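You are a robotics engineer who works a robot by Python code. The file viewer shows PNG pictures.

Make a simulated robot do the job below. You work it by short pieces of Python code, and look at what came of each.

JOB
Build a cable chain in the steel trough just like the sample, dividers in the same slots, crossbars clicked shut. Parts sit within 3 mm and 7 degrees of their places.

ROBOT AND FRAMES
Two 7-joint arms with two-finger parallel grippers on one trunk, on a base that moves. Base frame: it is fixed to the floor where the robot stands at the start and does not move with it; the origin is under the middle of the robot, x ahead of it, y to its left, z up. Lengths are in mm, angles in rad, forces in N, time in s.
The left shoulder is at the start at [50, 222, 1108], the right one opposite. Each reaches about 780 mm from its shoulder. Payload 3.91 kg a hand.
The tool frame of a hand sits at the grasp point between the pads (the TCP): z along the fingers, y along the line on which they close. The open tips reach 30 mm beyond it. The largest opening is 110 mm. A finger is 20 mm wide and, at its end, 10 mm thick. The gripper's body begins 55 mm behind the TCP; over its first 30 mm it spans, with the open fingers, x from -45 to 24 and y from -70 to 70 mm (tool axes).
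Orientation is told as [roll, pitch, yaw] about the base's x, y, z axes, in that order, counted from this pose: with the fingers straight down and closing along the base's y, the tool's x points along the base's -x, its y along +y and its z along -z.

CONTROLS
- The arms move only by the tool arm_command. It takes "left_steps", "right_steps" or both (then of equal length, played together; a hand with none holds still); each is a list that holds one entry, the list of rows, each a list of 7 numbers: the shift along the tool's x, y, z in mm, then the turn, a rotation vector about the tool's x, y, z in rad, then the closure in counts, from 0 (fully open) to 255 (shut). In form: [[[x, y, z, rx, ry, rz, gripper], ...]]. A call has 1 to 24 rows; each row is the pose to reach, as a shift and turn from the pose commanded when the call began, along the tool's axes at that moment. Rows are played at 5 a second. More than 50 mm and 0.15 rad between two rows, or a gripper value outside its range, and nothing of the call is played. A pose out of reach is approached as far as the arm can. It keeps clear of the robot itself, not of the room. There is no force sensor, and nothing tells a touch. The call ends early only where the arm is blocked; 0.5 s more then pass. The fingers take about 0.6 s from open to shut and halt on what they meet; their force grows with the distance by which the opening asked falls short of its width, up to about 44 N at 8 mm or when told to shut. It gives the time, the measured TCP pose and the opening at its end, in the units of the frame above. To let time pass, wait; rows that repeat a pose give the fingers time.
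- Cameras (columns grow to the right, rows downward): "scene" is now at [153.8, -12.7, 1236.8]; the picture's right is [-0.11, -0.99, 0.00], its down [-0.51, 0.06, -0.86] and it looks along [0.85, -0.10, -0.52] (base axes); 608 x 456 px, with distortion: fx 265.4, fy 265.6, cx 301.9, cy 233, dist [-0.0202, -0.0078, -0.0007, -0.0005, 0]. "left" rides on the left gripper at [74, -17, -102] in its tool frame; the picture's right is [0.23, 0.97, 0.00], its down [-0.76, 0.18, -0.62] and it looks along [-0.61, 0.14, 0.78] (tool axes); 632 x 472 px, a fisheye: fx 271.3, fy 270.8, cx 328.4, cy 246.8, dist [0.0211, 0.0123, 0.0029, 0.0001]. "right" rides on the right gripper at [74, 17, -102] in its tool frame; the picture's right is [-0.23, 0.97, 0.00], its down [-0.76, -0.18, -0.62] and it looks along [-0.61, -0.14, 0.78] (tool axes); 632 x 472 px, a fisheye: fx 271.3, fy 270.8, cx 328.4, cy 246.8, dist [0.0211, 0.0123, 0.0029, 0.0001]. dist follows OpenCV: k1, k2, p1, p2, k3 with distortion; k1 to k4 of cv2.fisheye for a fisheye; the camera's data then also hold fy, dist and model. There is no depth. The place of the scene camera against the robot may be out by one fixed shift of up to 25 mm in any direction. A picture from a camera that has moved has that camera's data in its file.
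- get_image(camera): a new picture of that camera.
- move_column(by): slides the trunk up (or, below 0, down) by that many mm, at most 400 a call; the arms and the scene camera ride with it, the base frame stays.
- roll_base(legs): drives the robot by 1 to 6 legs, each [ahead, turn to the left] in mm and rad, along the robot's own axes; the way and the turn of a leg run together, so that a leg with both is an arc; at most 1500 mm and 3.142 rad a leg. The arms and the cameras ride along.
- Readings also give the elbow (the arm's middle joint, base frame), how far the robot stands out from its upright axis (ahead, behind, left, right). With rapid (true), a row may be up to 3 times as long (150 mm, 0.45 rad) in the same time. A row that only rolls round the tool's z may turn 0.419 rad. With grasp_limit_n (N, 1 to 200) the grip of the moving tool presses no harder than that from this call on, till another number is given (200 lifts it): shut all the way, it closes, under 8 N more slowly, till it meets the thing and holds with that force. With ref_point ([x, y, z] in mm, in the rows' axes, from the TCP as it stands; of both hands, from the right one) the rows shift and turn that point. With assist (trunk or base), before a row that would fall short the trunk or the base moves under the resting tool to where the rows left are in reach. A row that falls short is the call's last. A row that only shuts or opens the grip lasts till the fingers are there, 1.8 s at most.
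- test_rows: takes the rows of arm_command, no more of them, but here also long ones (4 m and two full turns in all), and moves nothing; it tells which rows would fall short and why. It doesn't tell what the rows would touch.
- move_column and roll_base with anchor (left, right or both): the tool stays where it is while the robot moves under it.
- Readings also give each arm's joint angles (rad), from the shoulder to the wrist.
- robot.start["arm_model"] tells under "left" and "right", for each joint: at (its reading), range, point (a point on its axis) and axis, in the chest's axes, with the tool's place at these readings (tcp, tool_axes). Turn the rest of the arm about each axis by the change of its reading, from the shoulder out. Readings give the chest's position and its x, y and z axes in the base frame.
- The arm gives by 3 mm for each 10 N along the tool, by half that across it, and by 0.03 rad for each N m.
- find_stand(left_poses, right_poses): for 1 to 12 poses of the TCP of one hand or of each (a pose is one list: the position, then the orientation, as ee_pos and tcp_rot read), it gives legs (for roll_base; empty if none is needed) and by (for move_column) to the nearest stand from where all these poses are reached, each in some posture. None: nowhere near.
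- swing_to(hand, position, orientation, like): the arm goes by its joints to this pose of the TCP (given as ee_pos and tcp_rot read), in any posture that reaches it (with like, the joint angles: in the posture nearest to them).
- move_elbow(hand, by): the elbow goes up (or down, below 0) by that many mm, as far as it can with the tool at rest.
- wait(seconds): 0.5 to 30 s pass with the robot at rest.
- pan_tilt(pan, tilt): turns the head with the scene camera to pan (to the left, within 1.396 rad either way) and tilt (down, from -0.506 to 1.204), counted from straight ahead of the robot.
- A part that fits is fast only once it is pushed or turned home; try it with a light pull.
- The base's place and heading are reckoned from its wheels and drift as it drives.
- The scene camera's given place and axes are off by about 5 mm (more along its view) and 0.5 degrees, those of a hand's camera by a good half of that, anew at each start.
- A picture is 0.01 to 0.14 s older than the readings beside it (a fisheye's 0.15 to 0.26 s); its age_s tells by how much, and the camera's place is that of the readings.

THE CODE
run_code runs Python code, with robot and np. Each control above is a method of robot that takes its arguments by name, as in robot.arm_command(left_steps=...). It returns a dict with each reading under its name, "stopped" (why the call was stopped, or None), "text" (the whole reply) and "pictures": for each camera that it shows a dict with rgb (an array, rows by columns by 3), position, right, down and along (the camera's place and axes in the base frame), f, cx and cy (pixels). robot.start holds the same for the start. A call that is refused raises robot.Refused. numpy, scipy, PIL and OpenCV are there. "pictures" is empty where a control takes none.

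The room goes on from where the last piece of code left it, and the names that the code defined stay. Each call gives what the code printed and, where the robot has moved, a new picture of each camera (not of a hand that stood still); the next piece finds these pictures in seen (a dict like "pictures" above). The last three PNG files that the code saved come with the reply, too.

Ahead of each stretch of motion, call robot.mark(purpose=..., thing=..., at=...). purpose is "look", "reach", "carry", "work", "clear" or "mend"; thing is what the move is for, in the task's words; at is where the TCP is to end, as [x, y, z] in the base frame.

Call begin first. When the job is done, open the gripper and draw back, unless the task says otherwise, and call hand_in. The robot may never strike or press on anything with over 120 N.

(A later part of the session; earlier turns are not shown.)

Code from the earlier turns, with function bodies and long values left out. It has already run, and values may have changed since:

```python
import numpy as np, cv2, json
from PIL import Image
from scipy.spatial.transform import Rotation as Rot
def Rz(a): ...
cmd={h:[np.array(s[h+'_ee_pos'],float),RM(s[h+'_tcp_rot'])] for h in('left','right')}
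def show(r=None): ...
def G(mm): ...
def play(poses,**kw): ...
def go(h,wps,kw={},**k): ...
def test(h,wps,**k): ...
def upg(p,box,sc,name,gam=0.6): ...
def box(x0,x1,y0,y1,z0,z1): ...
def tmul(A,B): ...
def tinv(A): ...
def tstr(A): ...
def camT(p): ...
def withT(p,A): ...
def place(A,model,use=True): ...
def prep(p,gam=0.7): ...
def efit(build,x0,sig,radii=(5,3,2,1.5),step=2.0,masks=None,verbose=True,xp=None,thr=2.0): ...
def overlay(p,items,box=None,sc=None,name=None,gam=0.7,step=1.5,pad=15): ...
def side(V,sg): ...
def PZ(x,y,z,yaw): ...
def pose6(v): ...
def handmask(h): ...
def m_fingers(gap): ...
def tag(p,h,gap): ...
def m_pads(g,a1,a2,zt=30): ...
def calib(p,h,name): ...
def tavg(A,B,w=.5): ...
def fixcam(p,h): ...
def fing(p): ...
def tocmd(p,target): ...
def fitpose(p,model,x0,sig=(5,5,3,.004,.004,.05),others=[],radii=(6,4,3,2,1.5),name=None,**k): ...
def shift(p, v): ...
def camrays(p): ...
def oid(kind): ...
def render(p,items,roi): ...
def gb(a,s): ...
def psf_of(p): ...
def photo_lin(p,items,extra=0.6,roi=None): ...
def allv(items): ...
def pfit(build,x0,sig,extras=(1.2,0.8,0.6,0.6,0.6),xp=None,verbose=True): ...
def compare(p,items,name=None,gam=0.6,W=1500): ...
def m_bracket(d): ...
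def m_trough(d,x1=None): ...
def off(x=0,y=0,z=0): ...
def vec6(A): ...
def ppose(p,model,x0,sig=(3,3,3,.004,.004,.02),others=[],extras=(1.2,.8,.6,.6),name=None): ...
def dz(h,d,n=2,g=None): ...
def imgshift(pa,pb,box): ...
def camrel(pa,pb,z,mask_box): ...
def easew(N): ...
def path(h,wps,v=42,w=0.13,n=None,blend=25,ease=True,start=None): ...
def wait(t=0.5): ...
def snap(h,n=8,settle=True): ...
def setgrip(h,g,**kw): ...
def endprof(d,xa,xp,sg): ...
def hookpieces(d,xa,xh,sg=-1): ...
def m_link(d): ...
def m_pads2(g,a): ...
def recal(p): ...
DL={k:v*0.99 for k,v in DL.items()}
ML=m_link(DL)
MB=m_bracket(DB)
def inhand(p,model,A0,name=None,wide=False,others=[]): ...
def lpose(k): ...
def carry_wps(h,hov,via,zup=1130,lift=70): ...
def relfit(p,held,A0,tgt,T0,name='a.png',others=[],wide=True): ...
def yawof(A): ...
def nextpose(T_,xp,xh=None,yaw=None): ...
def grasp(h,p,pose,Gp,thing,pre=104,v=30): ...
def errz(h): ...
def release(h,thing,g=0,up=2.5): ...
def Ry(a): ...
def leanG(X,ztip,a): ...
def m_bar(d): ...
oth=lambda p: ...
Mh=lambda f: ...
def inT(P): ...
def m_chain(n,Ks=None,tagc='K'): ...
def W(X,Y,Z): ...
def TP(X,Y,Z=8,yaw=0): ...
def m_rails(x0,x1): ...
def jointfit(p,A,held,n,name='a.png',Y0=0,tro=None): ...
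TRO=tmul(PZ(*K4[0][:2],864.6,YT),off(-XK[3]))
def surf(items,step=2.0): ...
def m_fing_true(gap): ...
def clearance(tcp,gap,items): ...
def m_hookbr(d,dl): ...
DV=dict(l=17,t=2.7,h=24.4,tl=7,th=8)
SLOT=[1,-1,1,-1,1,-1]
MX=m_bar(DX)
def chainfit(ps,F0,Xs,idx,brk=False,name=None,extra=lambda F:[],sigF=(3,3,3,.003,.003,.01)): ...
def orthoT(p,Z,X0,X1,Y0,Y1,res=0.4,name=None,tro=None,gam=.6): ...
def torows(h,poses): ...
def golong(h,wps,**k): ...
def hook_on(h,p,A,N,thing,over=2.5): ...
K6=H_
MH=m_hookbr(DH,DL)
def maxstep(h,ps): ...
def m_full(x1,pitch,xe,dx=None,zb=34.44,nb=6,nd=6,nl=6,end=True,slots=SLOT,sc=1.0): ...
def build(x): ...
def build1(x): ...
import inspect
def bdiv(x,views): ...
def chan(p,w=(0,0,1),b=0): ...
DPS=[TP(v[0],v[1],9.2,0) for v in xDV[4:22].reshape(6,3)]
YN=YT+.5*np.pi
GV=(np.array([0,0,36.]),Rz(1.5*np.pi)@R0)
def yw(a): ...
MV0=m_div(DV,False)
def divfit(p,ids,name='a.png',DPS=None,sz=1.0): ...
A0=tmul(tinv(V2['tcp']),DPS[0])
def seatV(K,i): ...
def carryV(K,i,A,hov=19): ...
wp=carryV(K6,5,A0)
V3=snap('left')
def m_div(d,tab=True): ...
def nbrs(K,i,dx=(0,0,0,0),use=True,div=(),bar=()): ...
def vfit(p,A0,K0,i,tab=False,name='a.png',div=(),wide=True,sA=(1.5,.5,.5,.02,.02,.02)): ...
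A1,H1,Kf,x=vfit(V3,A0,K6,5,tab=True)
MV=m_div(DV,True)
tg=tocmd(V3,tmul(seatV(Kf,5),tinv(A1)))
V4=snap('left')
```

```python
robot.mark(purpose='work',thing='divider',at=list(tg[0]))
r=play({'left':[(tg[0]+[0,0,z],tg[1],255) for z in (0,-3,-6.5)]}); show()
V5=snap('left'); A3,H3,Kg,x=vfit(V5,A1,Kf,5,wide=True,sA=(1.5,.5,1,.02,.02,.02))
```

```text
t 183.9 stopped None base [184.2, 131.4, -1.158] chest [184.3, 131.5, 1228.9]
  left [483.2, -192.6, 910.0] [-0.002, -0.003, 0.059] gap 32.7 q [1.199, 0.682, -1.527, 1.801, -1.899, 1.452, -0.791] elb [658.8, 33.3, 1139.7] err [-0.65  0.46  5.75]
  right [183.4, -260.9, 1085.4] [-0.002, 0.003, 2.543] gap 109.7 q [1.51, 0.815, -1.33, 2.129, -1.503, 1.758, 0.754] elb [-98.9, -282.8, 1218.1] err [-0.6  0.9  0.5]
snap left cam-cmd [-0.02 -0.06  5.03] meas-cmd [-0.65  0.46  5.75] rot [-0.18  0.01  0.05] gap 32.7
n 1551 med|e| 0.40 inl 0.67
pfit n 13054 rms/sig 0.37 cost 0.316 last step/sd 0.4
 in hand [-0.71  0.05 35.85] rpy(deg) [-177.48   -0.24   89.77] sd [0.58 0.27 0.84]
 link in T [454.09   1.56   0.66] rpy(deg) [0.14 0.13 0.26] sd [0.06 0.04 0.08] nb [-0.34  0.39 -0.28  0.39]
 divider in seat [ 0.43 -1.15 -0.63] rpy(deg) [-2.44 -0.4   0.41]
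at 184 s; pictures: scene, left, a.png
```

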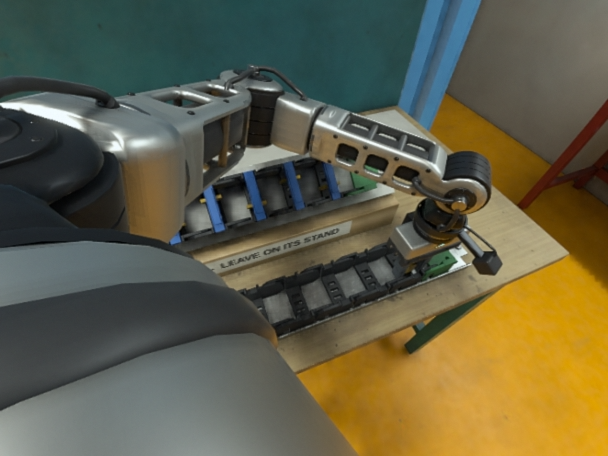

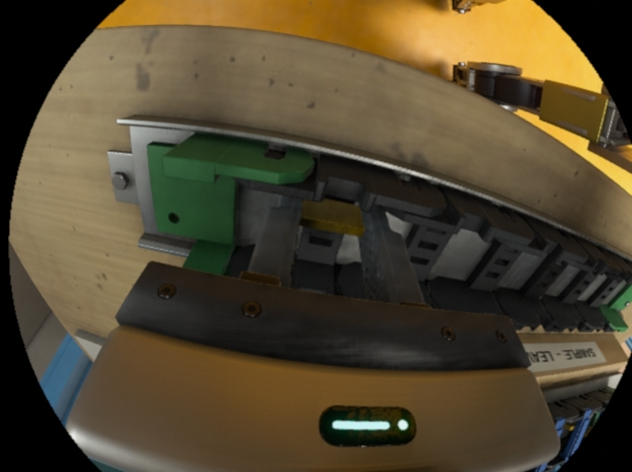

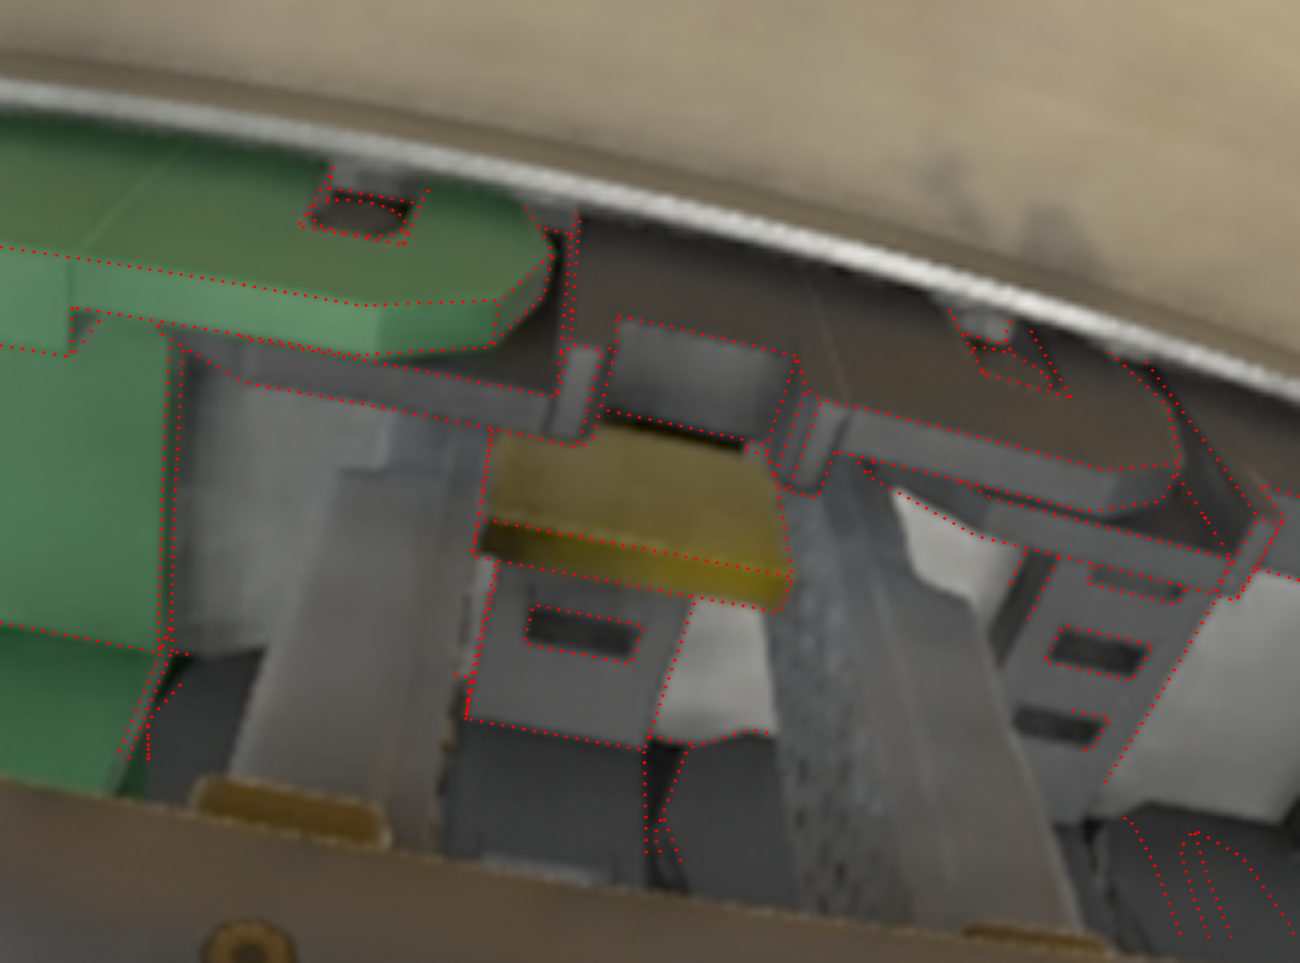

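```python
r=play({'left':[(tg[0]+[0,0,z],tg[1],255) for z in (-2,2)]}); show()
V6=snap('left'); A3,H3,Kg,x=vfit(V6,A1,Kf,5,wide=True,sA=(.3,.3,.3,.003,.003,.003))
```

```text
t 185.1 stopped None base [184.2, 131.3, -1.158] chest [184.6, 129.4, 1226.5]
  left [482.5, -193.6, 913.6] [-0.002, -0.003, 0.057] gap 32.7 q [1.204, 0.686, -1.522, 1.812, -1.892, 1.461, -0.787] elb [656.1, 34.2, 1143.6] err [-1.35 -0.54  0.85]
  right [184.3, -262.6, 1084.7] [-0.002, 0.003, 2.541] gap 109.7 q [1.51, 0.815, -1.328, 2.128, -1.501, 1.759, 0.754] elb [-98.9, -282.8, 1218.1] err [ 0.3 -0.8 -0.2]
snap left cam-cmd [-0.48  0.94 -0.  ] meas-cmd [-1.25 -0.54  0.95] rot [-0.24  0.08  0.06] gap 32.7
n 1552 med|e| 0.43 inl 0.66
pfit n 13079 rms/sig 0.37 cost 0.303 last step/sd 0.2
 in hand [-1.55  0.05 35.89] rpy(deg) [-179.8    -0.07   90.16] sd [0.16 0.16 0.24]
 link in T [454.21   0.98   0.28] rpy(deg) [0.12 0.08 0.2 ] sd [0.06 0.04 0.09] nb [-0.6   0.6  -0.43  0.36]
 divider in seat [ 0.33 -0.29  3.28] rpy(deg) [-0.17 -0.24  0.1 ]
at 186 s; pictures: scene, left, a.png
```

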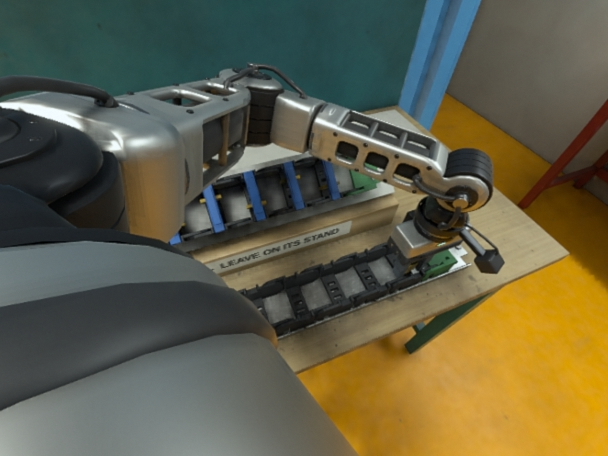

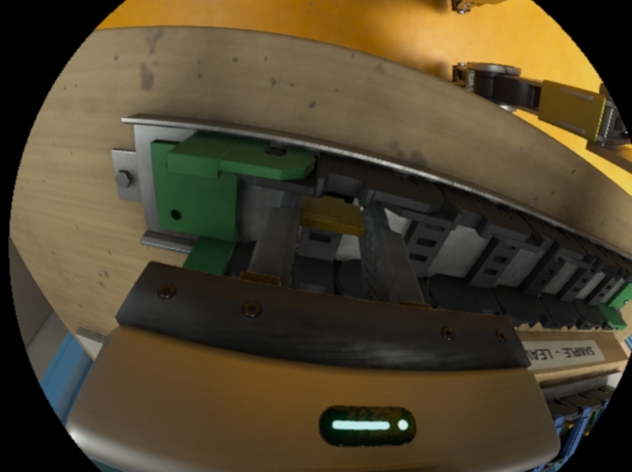

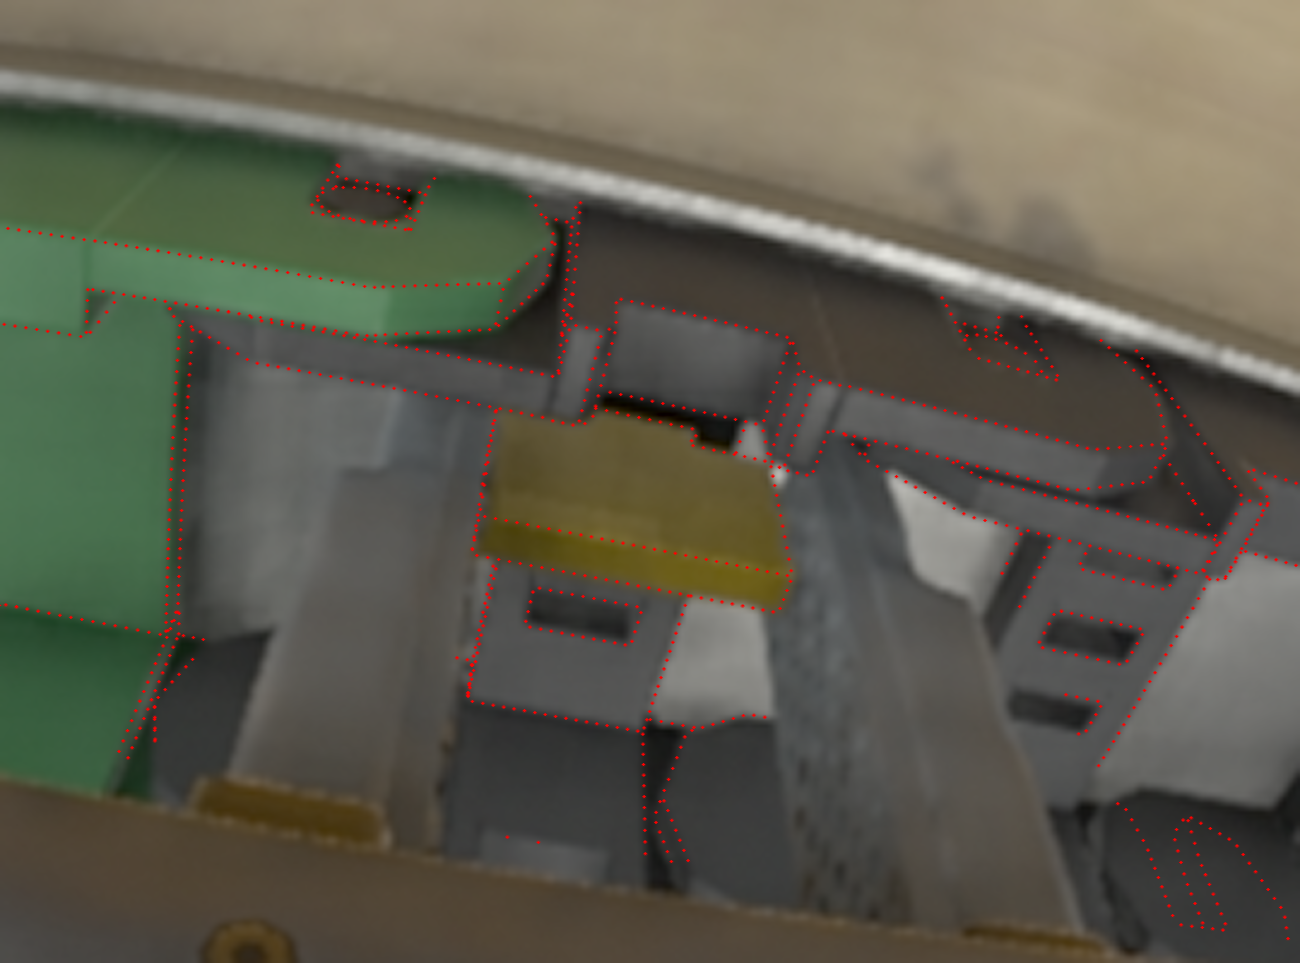

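```python
r=play({'left':[(tg[0]+[0,0,z],tg[1],255) for z in (-3,-9,-14)]}); show()
V7=snap('left'); A3,H3,Kg,x=vfit(V7,A1,Kf,5,wide=True,sA=(.1,.1,.1,.003,.003,.003),name=None)
r=play({'left':[(tg[0]+[0,0,z],tg[1],255) for z in (-6,1)]}); show()
V8=snap('left'); A3,H3,Kg,x=vfit(V8,A1,Kf,5,wide=True,sA=(.1,.1,.1,.003,.003,.003),name=None)
Image.fromarray(np.hstack([upg(q,(270,150,400,280),5,None) for q in (V5,V7,V8)])).save('a.png')
```

```text
t 186.5 stopped None base [184.2, 131.4, -1.158] chest [184.1, 131.2, 1228.2]
  left [482.4, -192.2, 910.8] [0.0, -0.005, 0.057] gap 32.7 q [1.197, 0.679, -1.527, 1.794, -1.901, 1.454, -0.794] elb [658.1, 30.1, 1139.4] err [-1.45  0.86 14.05]
  right [183.8, -260.2, 1084.8] [-0.001, 0.004, 2.543] gap 109.7 q [1.508, 0.815, -1.33, 2.129, -1.503, 1.758, 0.754] elb [-98.9, -282.8, 1218.1] err [-0.2  1.6 -0.1]
snap left cam-cmd [-0.79 -0.73 11.59] meas-cmd [-1.45  0.86 14.05] rot [-0.18 -0.09  0.08] gap 32.7
n 1551 med|e| 0.43 inl 0.66
pfit n 13056 rms/sig 0.37 cost 0.308 last step/sd 0.2
 in hand [-1.66  0.15 35.84] rpy(deg) [-179.84   -0.11   90.13] sd [0.07 0.09 0.09]
 link in T [454.17   0.68   0.65] rpy(deg) [0.06 0.15 0.2 ] sd [0.06 0.04 0.08] nb [-0.45  0.59 -0.42  0.36]
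 divider in seat [ 0.36 -0.04 -0.7 ] rpy(deg) [ 0.1  -0.3   0.14]
t 187.9 stopped None base [184.2, 131.3, -1.158] chest [185.9, 129.9, 1229.2]
  left [482.4, -192.2, 913.8] [-0.002, -0.002, 0.055] gap 32.7 q [1.218, 0.686, -1.543, 1.81, -1.887, 1.447, -0.784] elb [656.6, 32.0, 1145.1] err [-1.45  0.86  2.05]
  right [183.9, -262.5, 1084.3] [-0.002, 0.003, 2.541] gap 109.7 q [1.508, 0.815, -1.33, 2.129, -1.503, 1.758, 0.754] elb [-97.8, -286.1, 1220.1] err [-0.1 -0.7 -0.6]
snap left cam-cmd [-0.66 -0.28  0.45] meas-cmd [-1.35  0.96  2.35] rot [-0.23  0.13  0.07] gap 32.7
n 1554 med|e| 0.44 inl 0.64
pfit n 13081 rms/sig 0.38 cost 0.314 last step/sd 0.1
 in hand [-1.63  0.12 35.86] rpy(deg) [-179.9    -0.03   90.19] sd [0.07 0.09 0.09]
 link in T [454.07   0.82   0.24] rpy(deg) [0.09 0.13 0.21] sd [0.06 0.04 0.09] nb [-0.57  0.61 -0.38  0.37]
 divider in seat [ 0.23 -0.23  3.27] rpy(deg) [-0.08 -0.25  0.07]
at 188 s; pictures: scene, a.png
```

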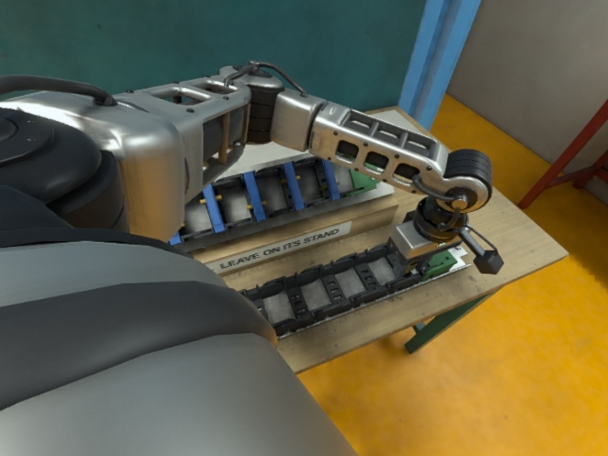

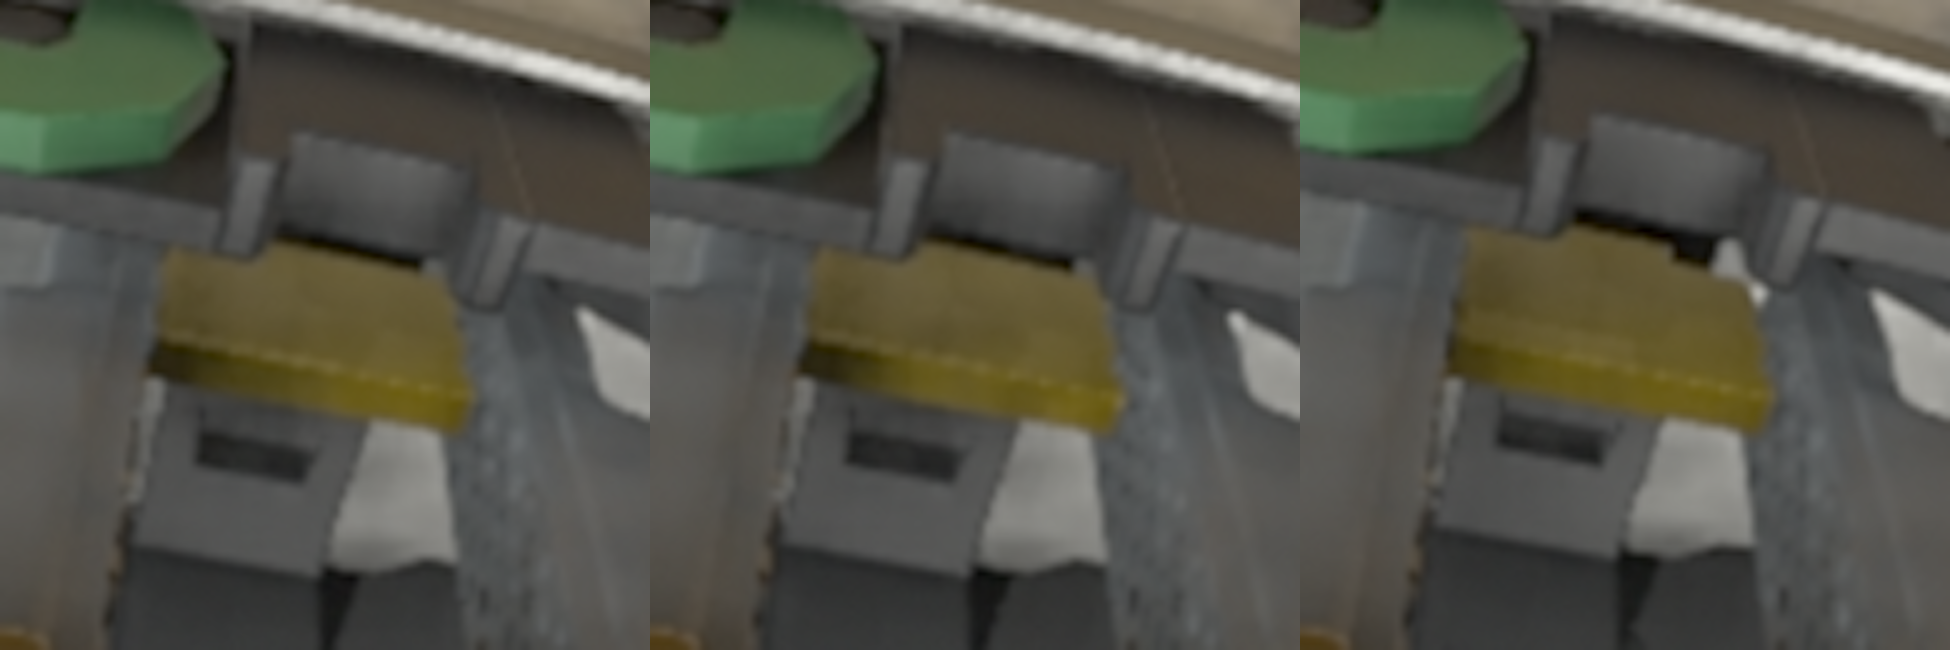

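```python
r=play({'left':[(tg[0]+[0,0,z],tg[1],255) for z in (-2,-4.5)]})
def fetchV(j,hov=50):
    a=inT(cmd['left'][0]); hv=tmul(DPS[j],GV); b=inT(hv[0]); y0=YN
    f=lambda s:a[0]+(b[0]-a[0])*s
    return [(W(a[0],a[1],a[2]+60),None,None),(W(f(.15),40,230),yw(y0+.6),G(62)),(W(f(.55),180,248),yw(y0+1.7),None),(W(f(.9),b[1]-15 if b[1]<330 else 315,230),yw(y0+2.6),None),(hv[0]+[0,0,hov+45],hv[1],None),(hv[0]+[0,0,hov],hv[1],None)]
r=release('left','divider',g=G(52),up=1.0); show()
V9=snap('left',settle=False); upg(V9,(220,100,440,300),5,'b.png')
wp=fetchV(1); ps=path('left',wp,w=.2,v=46); print(len(ps),maxstep('left',ps)); t=test('left',wp,w=.2,v=46); print(t)
assert t.startswith('every')
robot.mark(purpose='reach',thing='divider',at=list(tmul(DPS[1],GV)[0]))
r=go('left',wp,kw=dict(rapid=True),w=.2,v=46); show()
V1=snap('left'); F=divfit(V1,range(1,6))
for i in F: print(i,tstr(tmul(tinv(TRO),F[i])))
```

```text
t 189.6 stopped None base [184.2, 131.3, -1.158] chest [185.8, 130.1, 1228.4]
  left [483.6, -194.0, 908.2] [0.0, -0.002, 0.055] gap 51.6 q [1.21, 0.682, -1.548, 1.799, -1.894, 1.438, -0.789] elb [655.5, 33.4, 1142.4] err [-0.25 -0.94  0.95]
  right [183.9, -262.4, 1084.0] [-0.002, 0.001, 2.541] gap 109.7 q [1.508, 0.815, -1.33, 2.129, -1.503, 1.758, 0.754] elb [-97.8, -286.1, 1220.1] err [-0.1 -0.6 -0.9]
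snap left cam-cmd [ 0.15 -0.09  0.8 ] meas-cmd [-0.25 -0.94  0.95] rot [-0.12  0.09  0.06] gap 51.6
21 (np.float64(44.82668150246114), 0.19489861522809176)
every row is in reach
t 194.4 stopped None base [184.2, 131.3, -1.158] chest [184.6, 129.8, 1227.6]
  left [795.7, 109.2, 959.4] [0.003, 0.0, -3.085] gap 61.8 q [1.276, 1.841, -1.614, 1.78, -1.56, 1.23, 1.152] elb [654.6, 342.0, 1241.9] err [ 0.03  1.27 -0.02]
  right [184.0, -262.4, 1083.9] [-0.002, 0.003, 2.543] gap 109.7 q [1.51, 0.815, -1.33, 2.128, -1.501, 1.758, 0.754] elb [-98.0, -286.6, 1219.8] err [ 0.  -0.6 -1. ]
snap left cam-cmd [ 0.45  1.29 -0.39] meas-cmd [0.03 1.17 0.28] rot [-0.23  0.    0.14] gap 61.8
n 457 med|e| 0.26 inl 0.84
pfit n 4513 rms/sig 0.42 cost 0.283 last step/sd 0.1
[ 1.39 -0.09  0.6 ] [[-0.35  0.22  0.01]
 [-0.1  -0.08  0.  ]
 [-0.09  0.13  0.  ]
 [ 0.3  -0.19  0.01]
 [ 0.26  0.07  0.01]]
1 [169.15 313.52   9.42] rpy(deg) [0.  0.  0.6]
2 [ 74.   368.2    9.42] rpy(deg) [0.   0.   0.55]
3 [ 74.29 313.23   9.42] rpy(deg) [0.   0.   0.46]
4 [-20.38 367.78   9.42] rpy(deg) [0.   0.   0.62]
5 [-20.32 312.93   9.42] rpy(deg) [0.   0.   0.72]
at 195 s; pictures: scene, left, b.png, a.png
```

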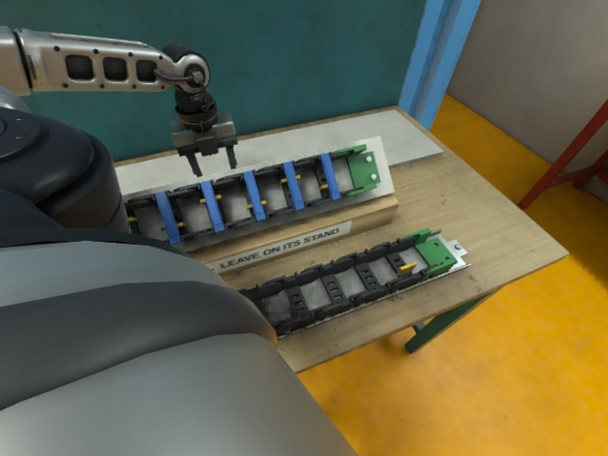

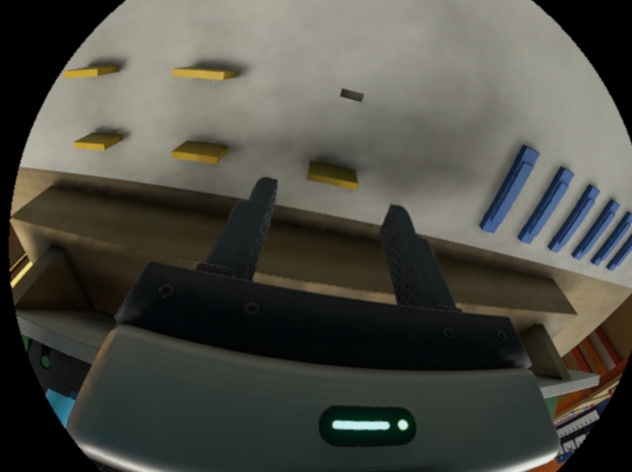

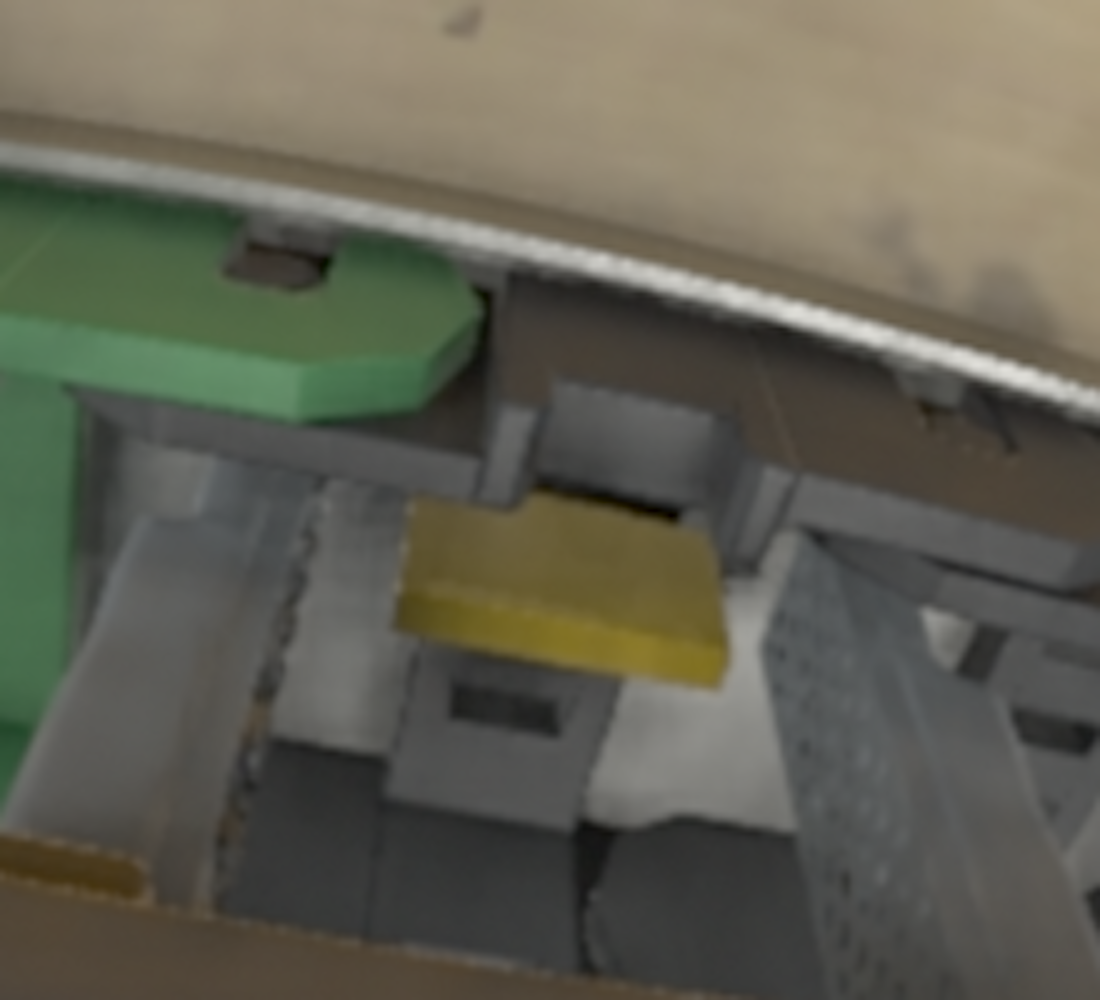

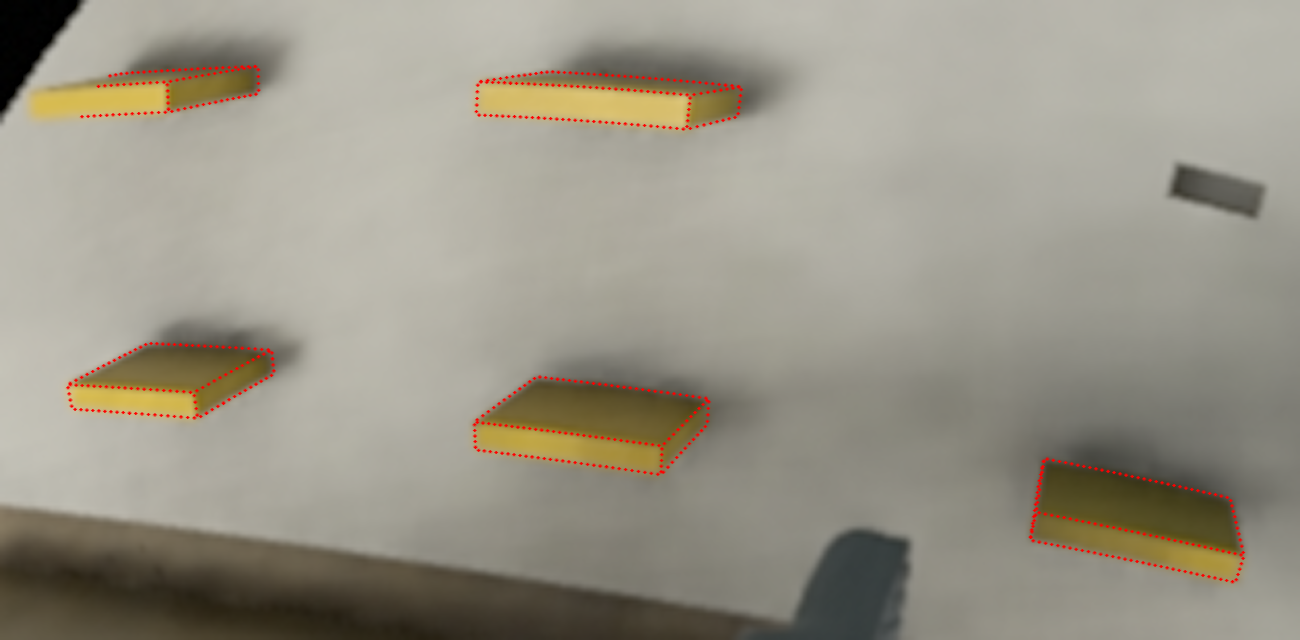

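```python
def upd(F):
    for i in F: DPS[i]=(F[i][0],TRO[1]@Rz(0.007))
def gripV(p,j,rest):
    grasp('left',p,DPS[j],GV,'divider',pre=50,v=30)
    q=snap('left',settle=False)
    A=tmul(tinv(q['tcp']),DPS[j]); print(' kin',tstr(A))
    if rest:
        b=lambda x:[(q,sum([place((DPS[i][0]+x[:3],DPS[i][1]),MV0,'D%d'%i) for i in rest],[])+fing(q))]
        pb=chan(q); prep(pb)
        x,sd=efit(lambda x:[(pb,b(x)[0][1])],np.zeros(3),[2,2,1.5],radii=(4,3,2),verbose=False)
        x,sd=pfit(b,x,[2,2,1.5],xp=np.zeros(3),verbose=False); print(' shift',x,sd)
        A=tmul(tinv(q['tcp']),(DPS[j][0]+x,DPS[j][1])); print(' vis',tstr(A))
    A=(A[0]*[1,0,1],tinv(GV)[1])
    return q,A
upd(F)
V2,A0=gripV(V1,1,[2,3,4,5])
KK={5:Kg,4:tmul(Kg,off(-71,0.4))}
wp=carryV(KK[4],4,A0); t=test('left',wp,w=.2,v=46); print(t); assert t.startswith('every')
print([tuple(inT(q[0]).round(0)[1:]) for q in path('left',wp,w=.2,v=46)])
```

```text
gap 32.9
snap left cam-cmd [-0.44  0.4  -0.13] meas-cmd [-0.12  0.43  0.43] rot [ 0.   -0.11  0.15] gap 32.9
 kin [ 0.48 -0.64 36.21] rpy(deg) [179.87   0.22  90.01]
 shift [ 0.32 -0.02 -0.3 ] [0.03 0.05 0.07]
 vis [ 0.8 -0.6 36.5] rpy(deg) [179.87   0.22  90.01]
every row is in reach
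[(np.float64(313.0), np.float64(72.0)), (np.float64(311.0), np.float64(116.0)), (np.float64(307.0), np.float64(160.0)), (np.float64(303.0), np.float64(203.0)), (np.float64(293.0), np.float64(234.0)), (np.float64(269.0), np.float64(241.0)), (np.float64(245.0), np.float64(246.0)), (np.float64(221.0), np.float64(251.0)), (np.float64(196.0), np.float64(254.0)), (np.float64(170.0), np.float64(251.0)), (np.float64(143.0), np.float64(247.0)), (np.float64(117.0), np.float64(244.0)), (np.float64(90.0), np.float64(240.0)), (np.float64(64.0), np.float64(237.0)), (np.float64(45.0), np.float64(218.0)), (np.float64(35.0), np.float64(183.0)), (np.float64(24.0), np.float64(148.0)), (np.float64(16.0), np.float64(111.0)), (np.float64(16.0), np.float64(80.0)), (np.float64(16.0), np.float64(67.0)), (np.float64(16.0), np.float64(65.0))]
at 196 s; pictures: scene, left
```

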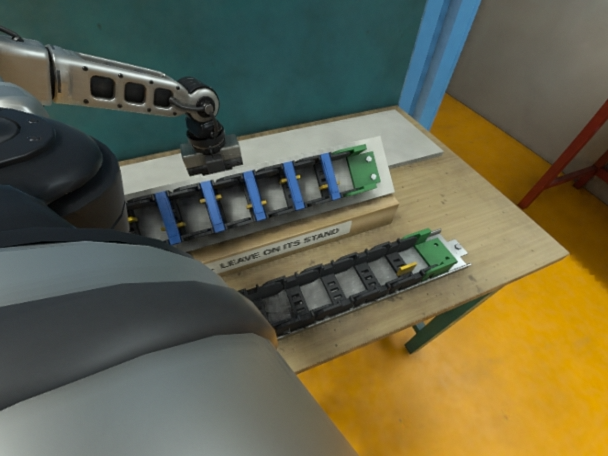

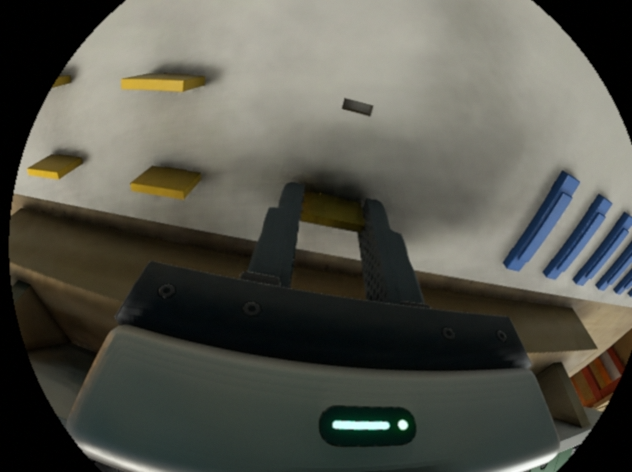

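```python
robot.mark(purpose='carry',thing='divider',at=list(wp[-1][0]-[0,0,19]))
r=go('left',wp,kw=dict(rapid=True),w=.2,v=46); show()
V3=snap('left'); A1,H1,Kf,x=vfit(V3,A0,KK[4],4,div=(5,),sA=(1.0,.4,.3,.015,.01,.015))
```

```text
t 201.1 stopped None base [184.2, 131.3, -1.158] chest [185.4, 129.9, 1230.7]
  left [509.2, -117.0, 930.0] [0.0, -0.004, 0.05] gap 32.9 q [1.169, 0.949, -1.506, 2.1, -1.909, 1.463, -0.77] elb [690.4, 105.2, 1159.5] err [-0.96  2.97  0.26]
  right [184.0, -262.5, 1083.9] [-0.002, 0.003, 2.541] gap 109.7 q [1.487, 0.813, -1.314, 2.131, -1.515, 1.765, 0.754] elb [-96.1, -282.7, 1220.4] err [ 0.  -0.7 -1. ]
snap left cam-cmd [ 0.49  2.13 -0.2 ] meas-cmd [-1.06  2.97  0.26] rot [-0.17 -0.14 -0.15] gap 32.9
n 2491 med|e| 0.55 inl 0.54
pfit n 20867 rms/sig 0.46 cost 0.477 last step/sd 0.8
 in hand [ 0.2   0.08 36.63] rpy(deg) [-179.78   -0.67   91.02] sd [0.15 0.11 0.28]
 link in T [383.57   0.82  -0.16] rpy(deg) [-0.02  0.11 -0.09] sd [0.04 0.03 0.06] nb [-0.78 -0.5   0.65 -0.46]
 divider in seat [-3.12  0.62 19.5 ] rpy(deg) [ 0.03 -0.83 -0.88]
at 202 s; pictures: scene, left, a.png
```

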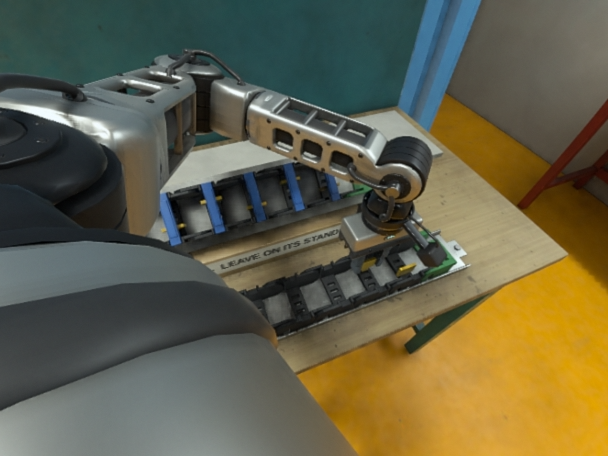

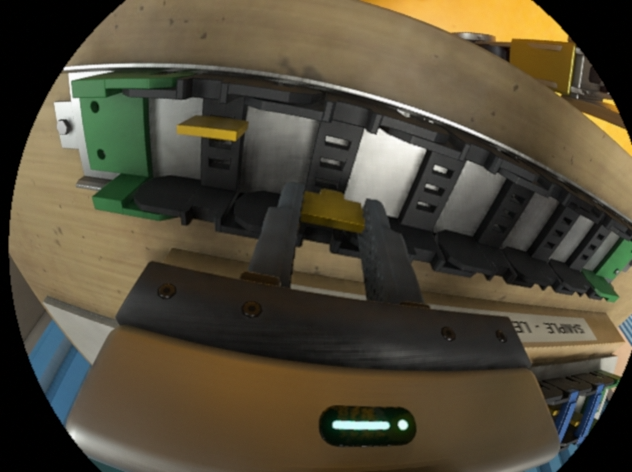

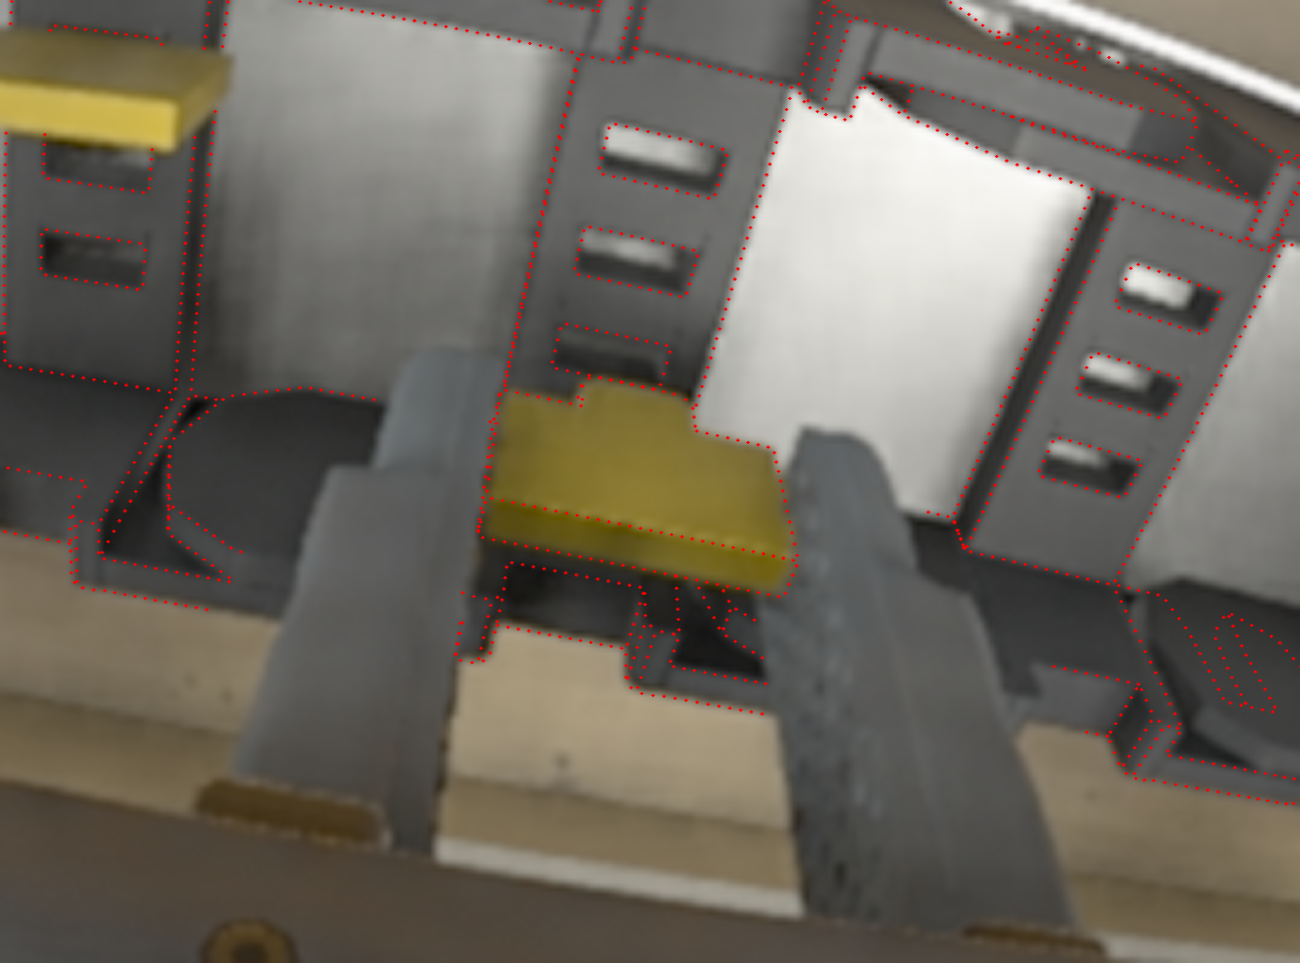

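```python
Ar=(A1[0],Rot.from_rotvec(.5*Rot.from_matrix(A1[1]@tinv(GV)[1].T).as_rotvec()).as_matrix()@tinv(GV)[1])
tg=tmul(seatV(Kf,4),tinv(Ar)); t1=tocmd(V3,tg); t1=((t1[0]+tg[0])/2,t1[1])
r=play({'left':[(t1[0]+[0,0,z],t1[1],255) for z in (14,11)]}); show()
V4=snap('left'); A2,H2,Kg,x=vfit(V4,Ar,Kf,4,div=(5,),sA=(.5,.3,.2,.01,.01,.01))
```

```text
t 202.4 stopped None base [184.2, 131.3, -1.158] chest [185.4, 129.9, 1230.8]
  left [508.2, -121.0, 921.5] [0.008, 0.002, 0.06] gap 32.9 q [1.157, 0.932, -1.511, 2.068, -1.911, 1.454, -0.771] elb [685.6, 100.8, 1152.0] err [-1.43  1.12  0.25]
  right [184.0, -262.4, 1083.9] [-0.002, 0.003, 2.543] gap 109.7 q [1.487, 0.813, -1.314, 2.131, -1.515, 1.765, 0.754] elb [-96.1, -282.7, 1220.4] err [ 0.  -0.6 -1. ]
snap left cam-cmd [0.46 1.64 1.61] meas-cmd [-1.43  1.22  0.25] rot [-0.13  0.06  0.03] gap 32.9
n 2488 med|e| 0.52 inl 0.55
pfit n 21484 rms/sig 0.45 cost 0.457 last step/sd 1.0
 in hand [ 0.35  0.07 36.66] rpy(deg) [-179.35   -0.32   90.95] sd [0.12 0.11 0.19]
 link in T [383.95   1.07   0.49] rpy(deg) [ 0.02  0.05 -0.05] sd [0.04 0.02 0.05] nb [-0.75 -0.55  0.72 -0.42]
 divider in seat [-0.57 -0.84 11.23] rpy(deg) [-0.78  0.14 -0.29]
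at 203 s; pictures: scene, left, a.png
```

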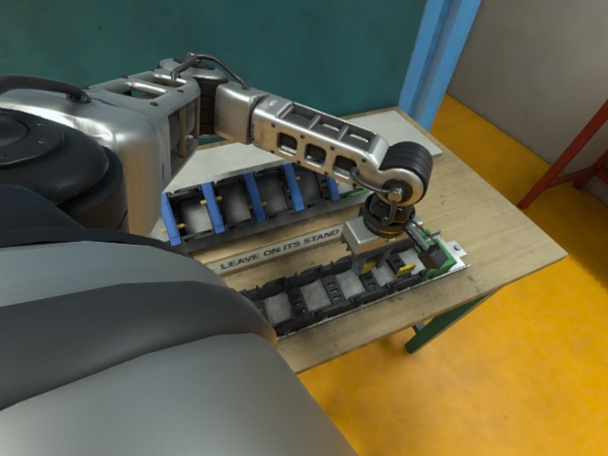

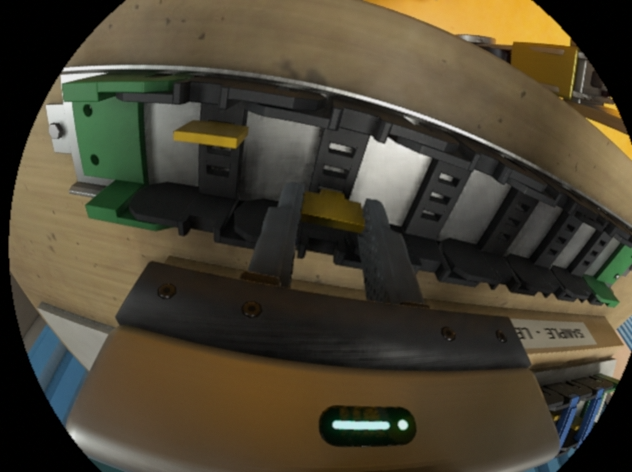

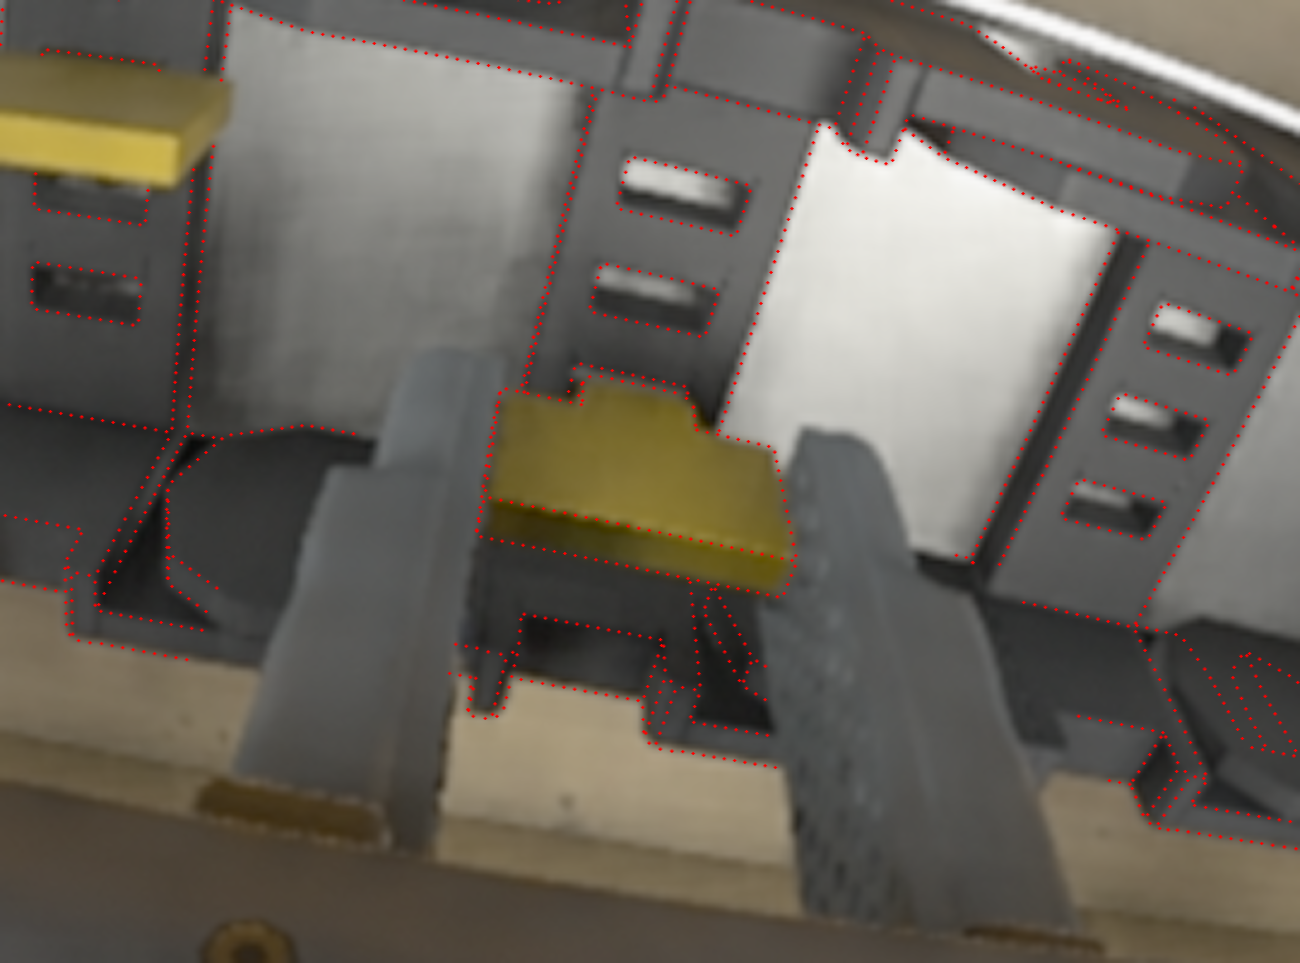

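```python
def plug(p,A,K,i,zs=(9.5,7,4,1,-3.5),h='left'):
    H=tmul(p['tcp'],A); d=seatV(K,i)[0]-H[0]; P0=cmd[h][0]+d; M=cmd[h][1]
    robot.mark(purpose='work',thing='divider',at=list(P0))
    r=play({h:[(P0+[0,0,z],M,255) for z in zs]}); print('errz',errz(h)); return P0
plug(V4,A2,Kg,4)
V5=snap('left',settle=False); A3,H3,Kg,x=vfit(V5,A2,Kg,4,div=(5,),sA=(.2,.2,.2,.003,.003,.003))
```

```text
errz 3.8798436663415714
snap left cam-cmd [0.64 1.76 4.09] meas-cmd [-0.4   0.54  3.88] rot [-0.36 -0.14  0.01] gap 32.9
n 2576 med|e| 0.51 inl 0.56
pfit n 22788 rms/sig 0.46 cost 0.467 last step/sd 1.3
 in hand [ 0.35  0.13 36.71] rpy(deg) [-179.39   -0.33   90.91] sd [0.11 0.12 0.17]
 link in T [384.09   1.77  -0.43] rpy(deg) [ 0.2  -0.09 -0.1 ] sd [0.03 0.02 0.04] nb [-0.69 -0.76  0.64 -0.46]
 divider in seat [0.27 0.04 0.37] rpy(deg) [-0.73  0.02 -0.23]
at 204 s; pictures: scene, left, a.png
```

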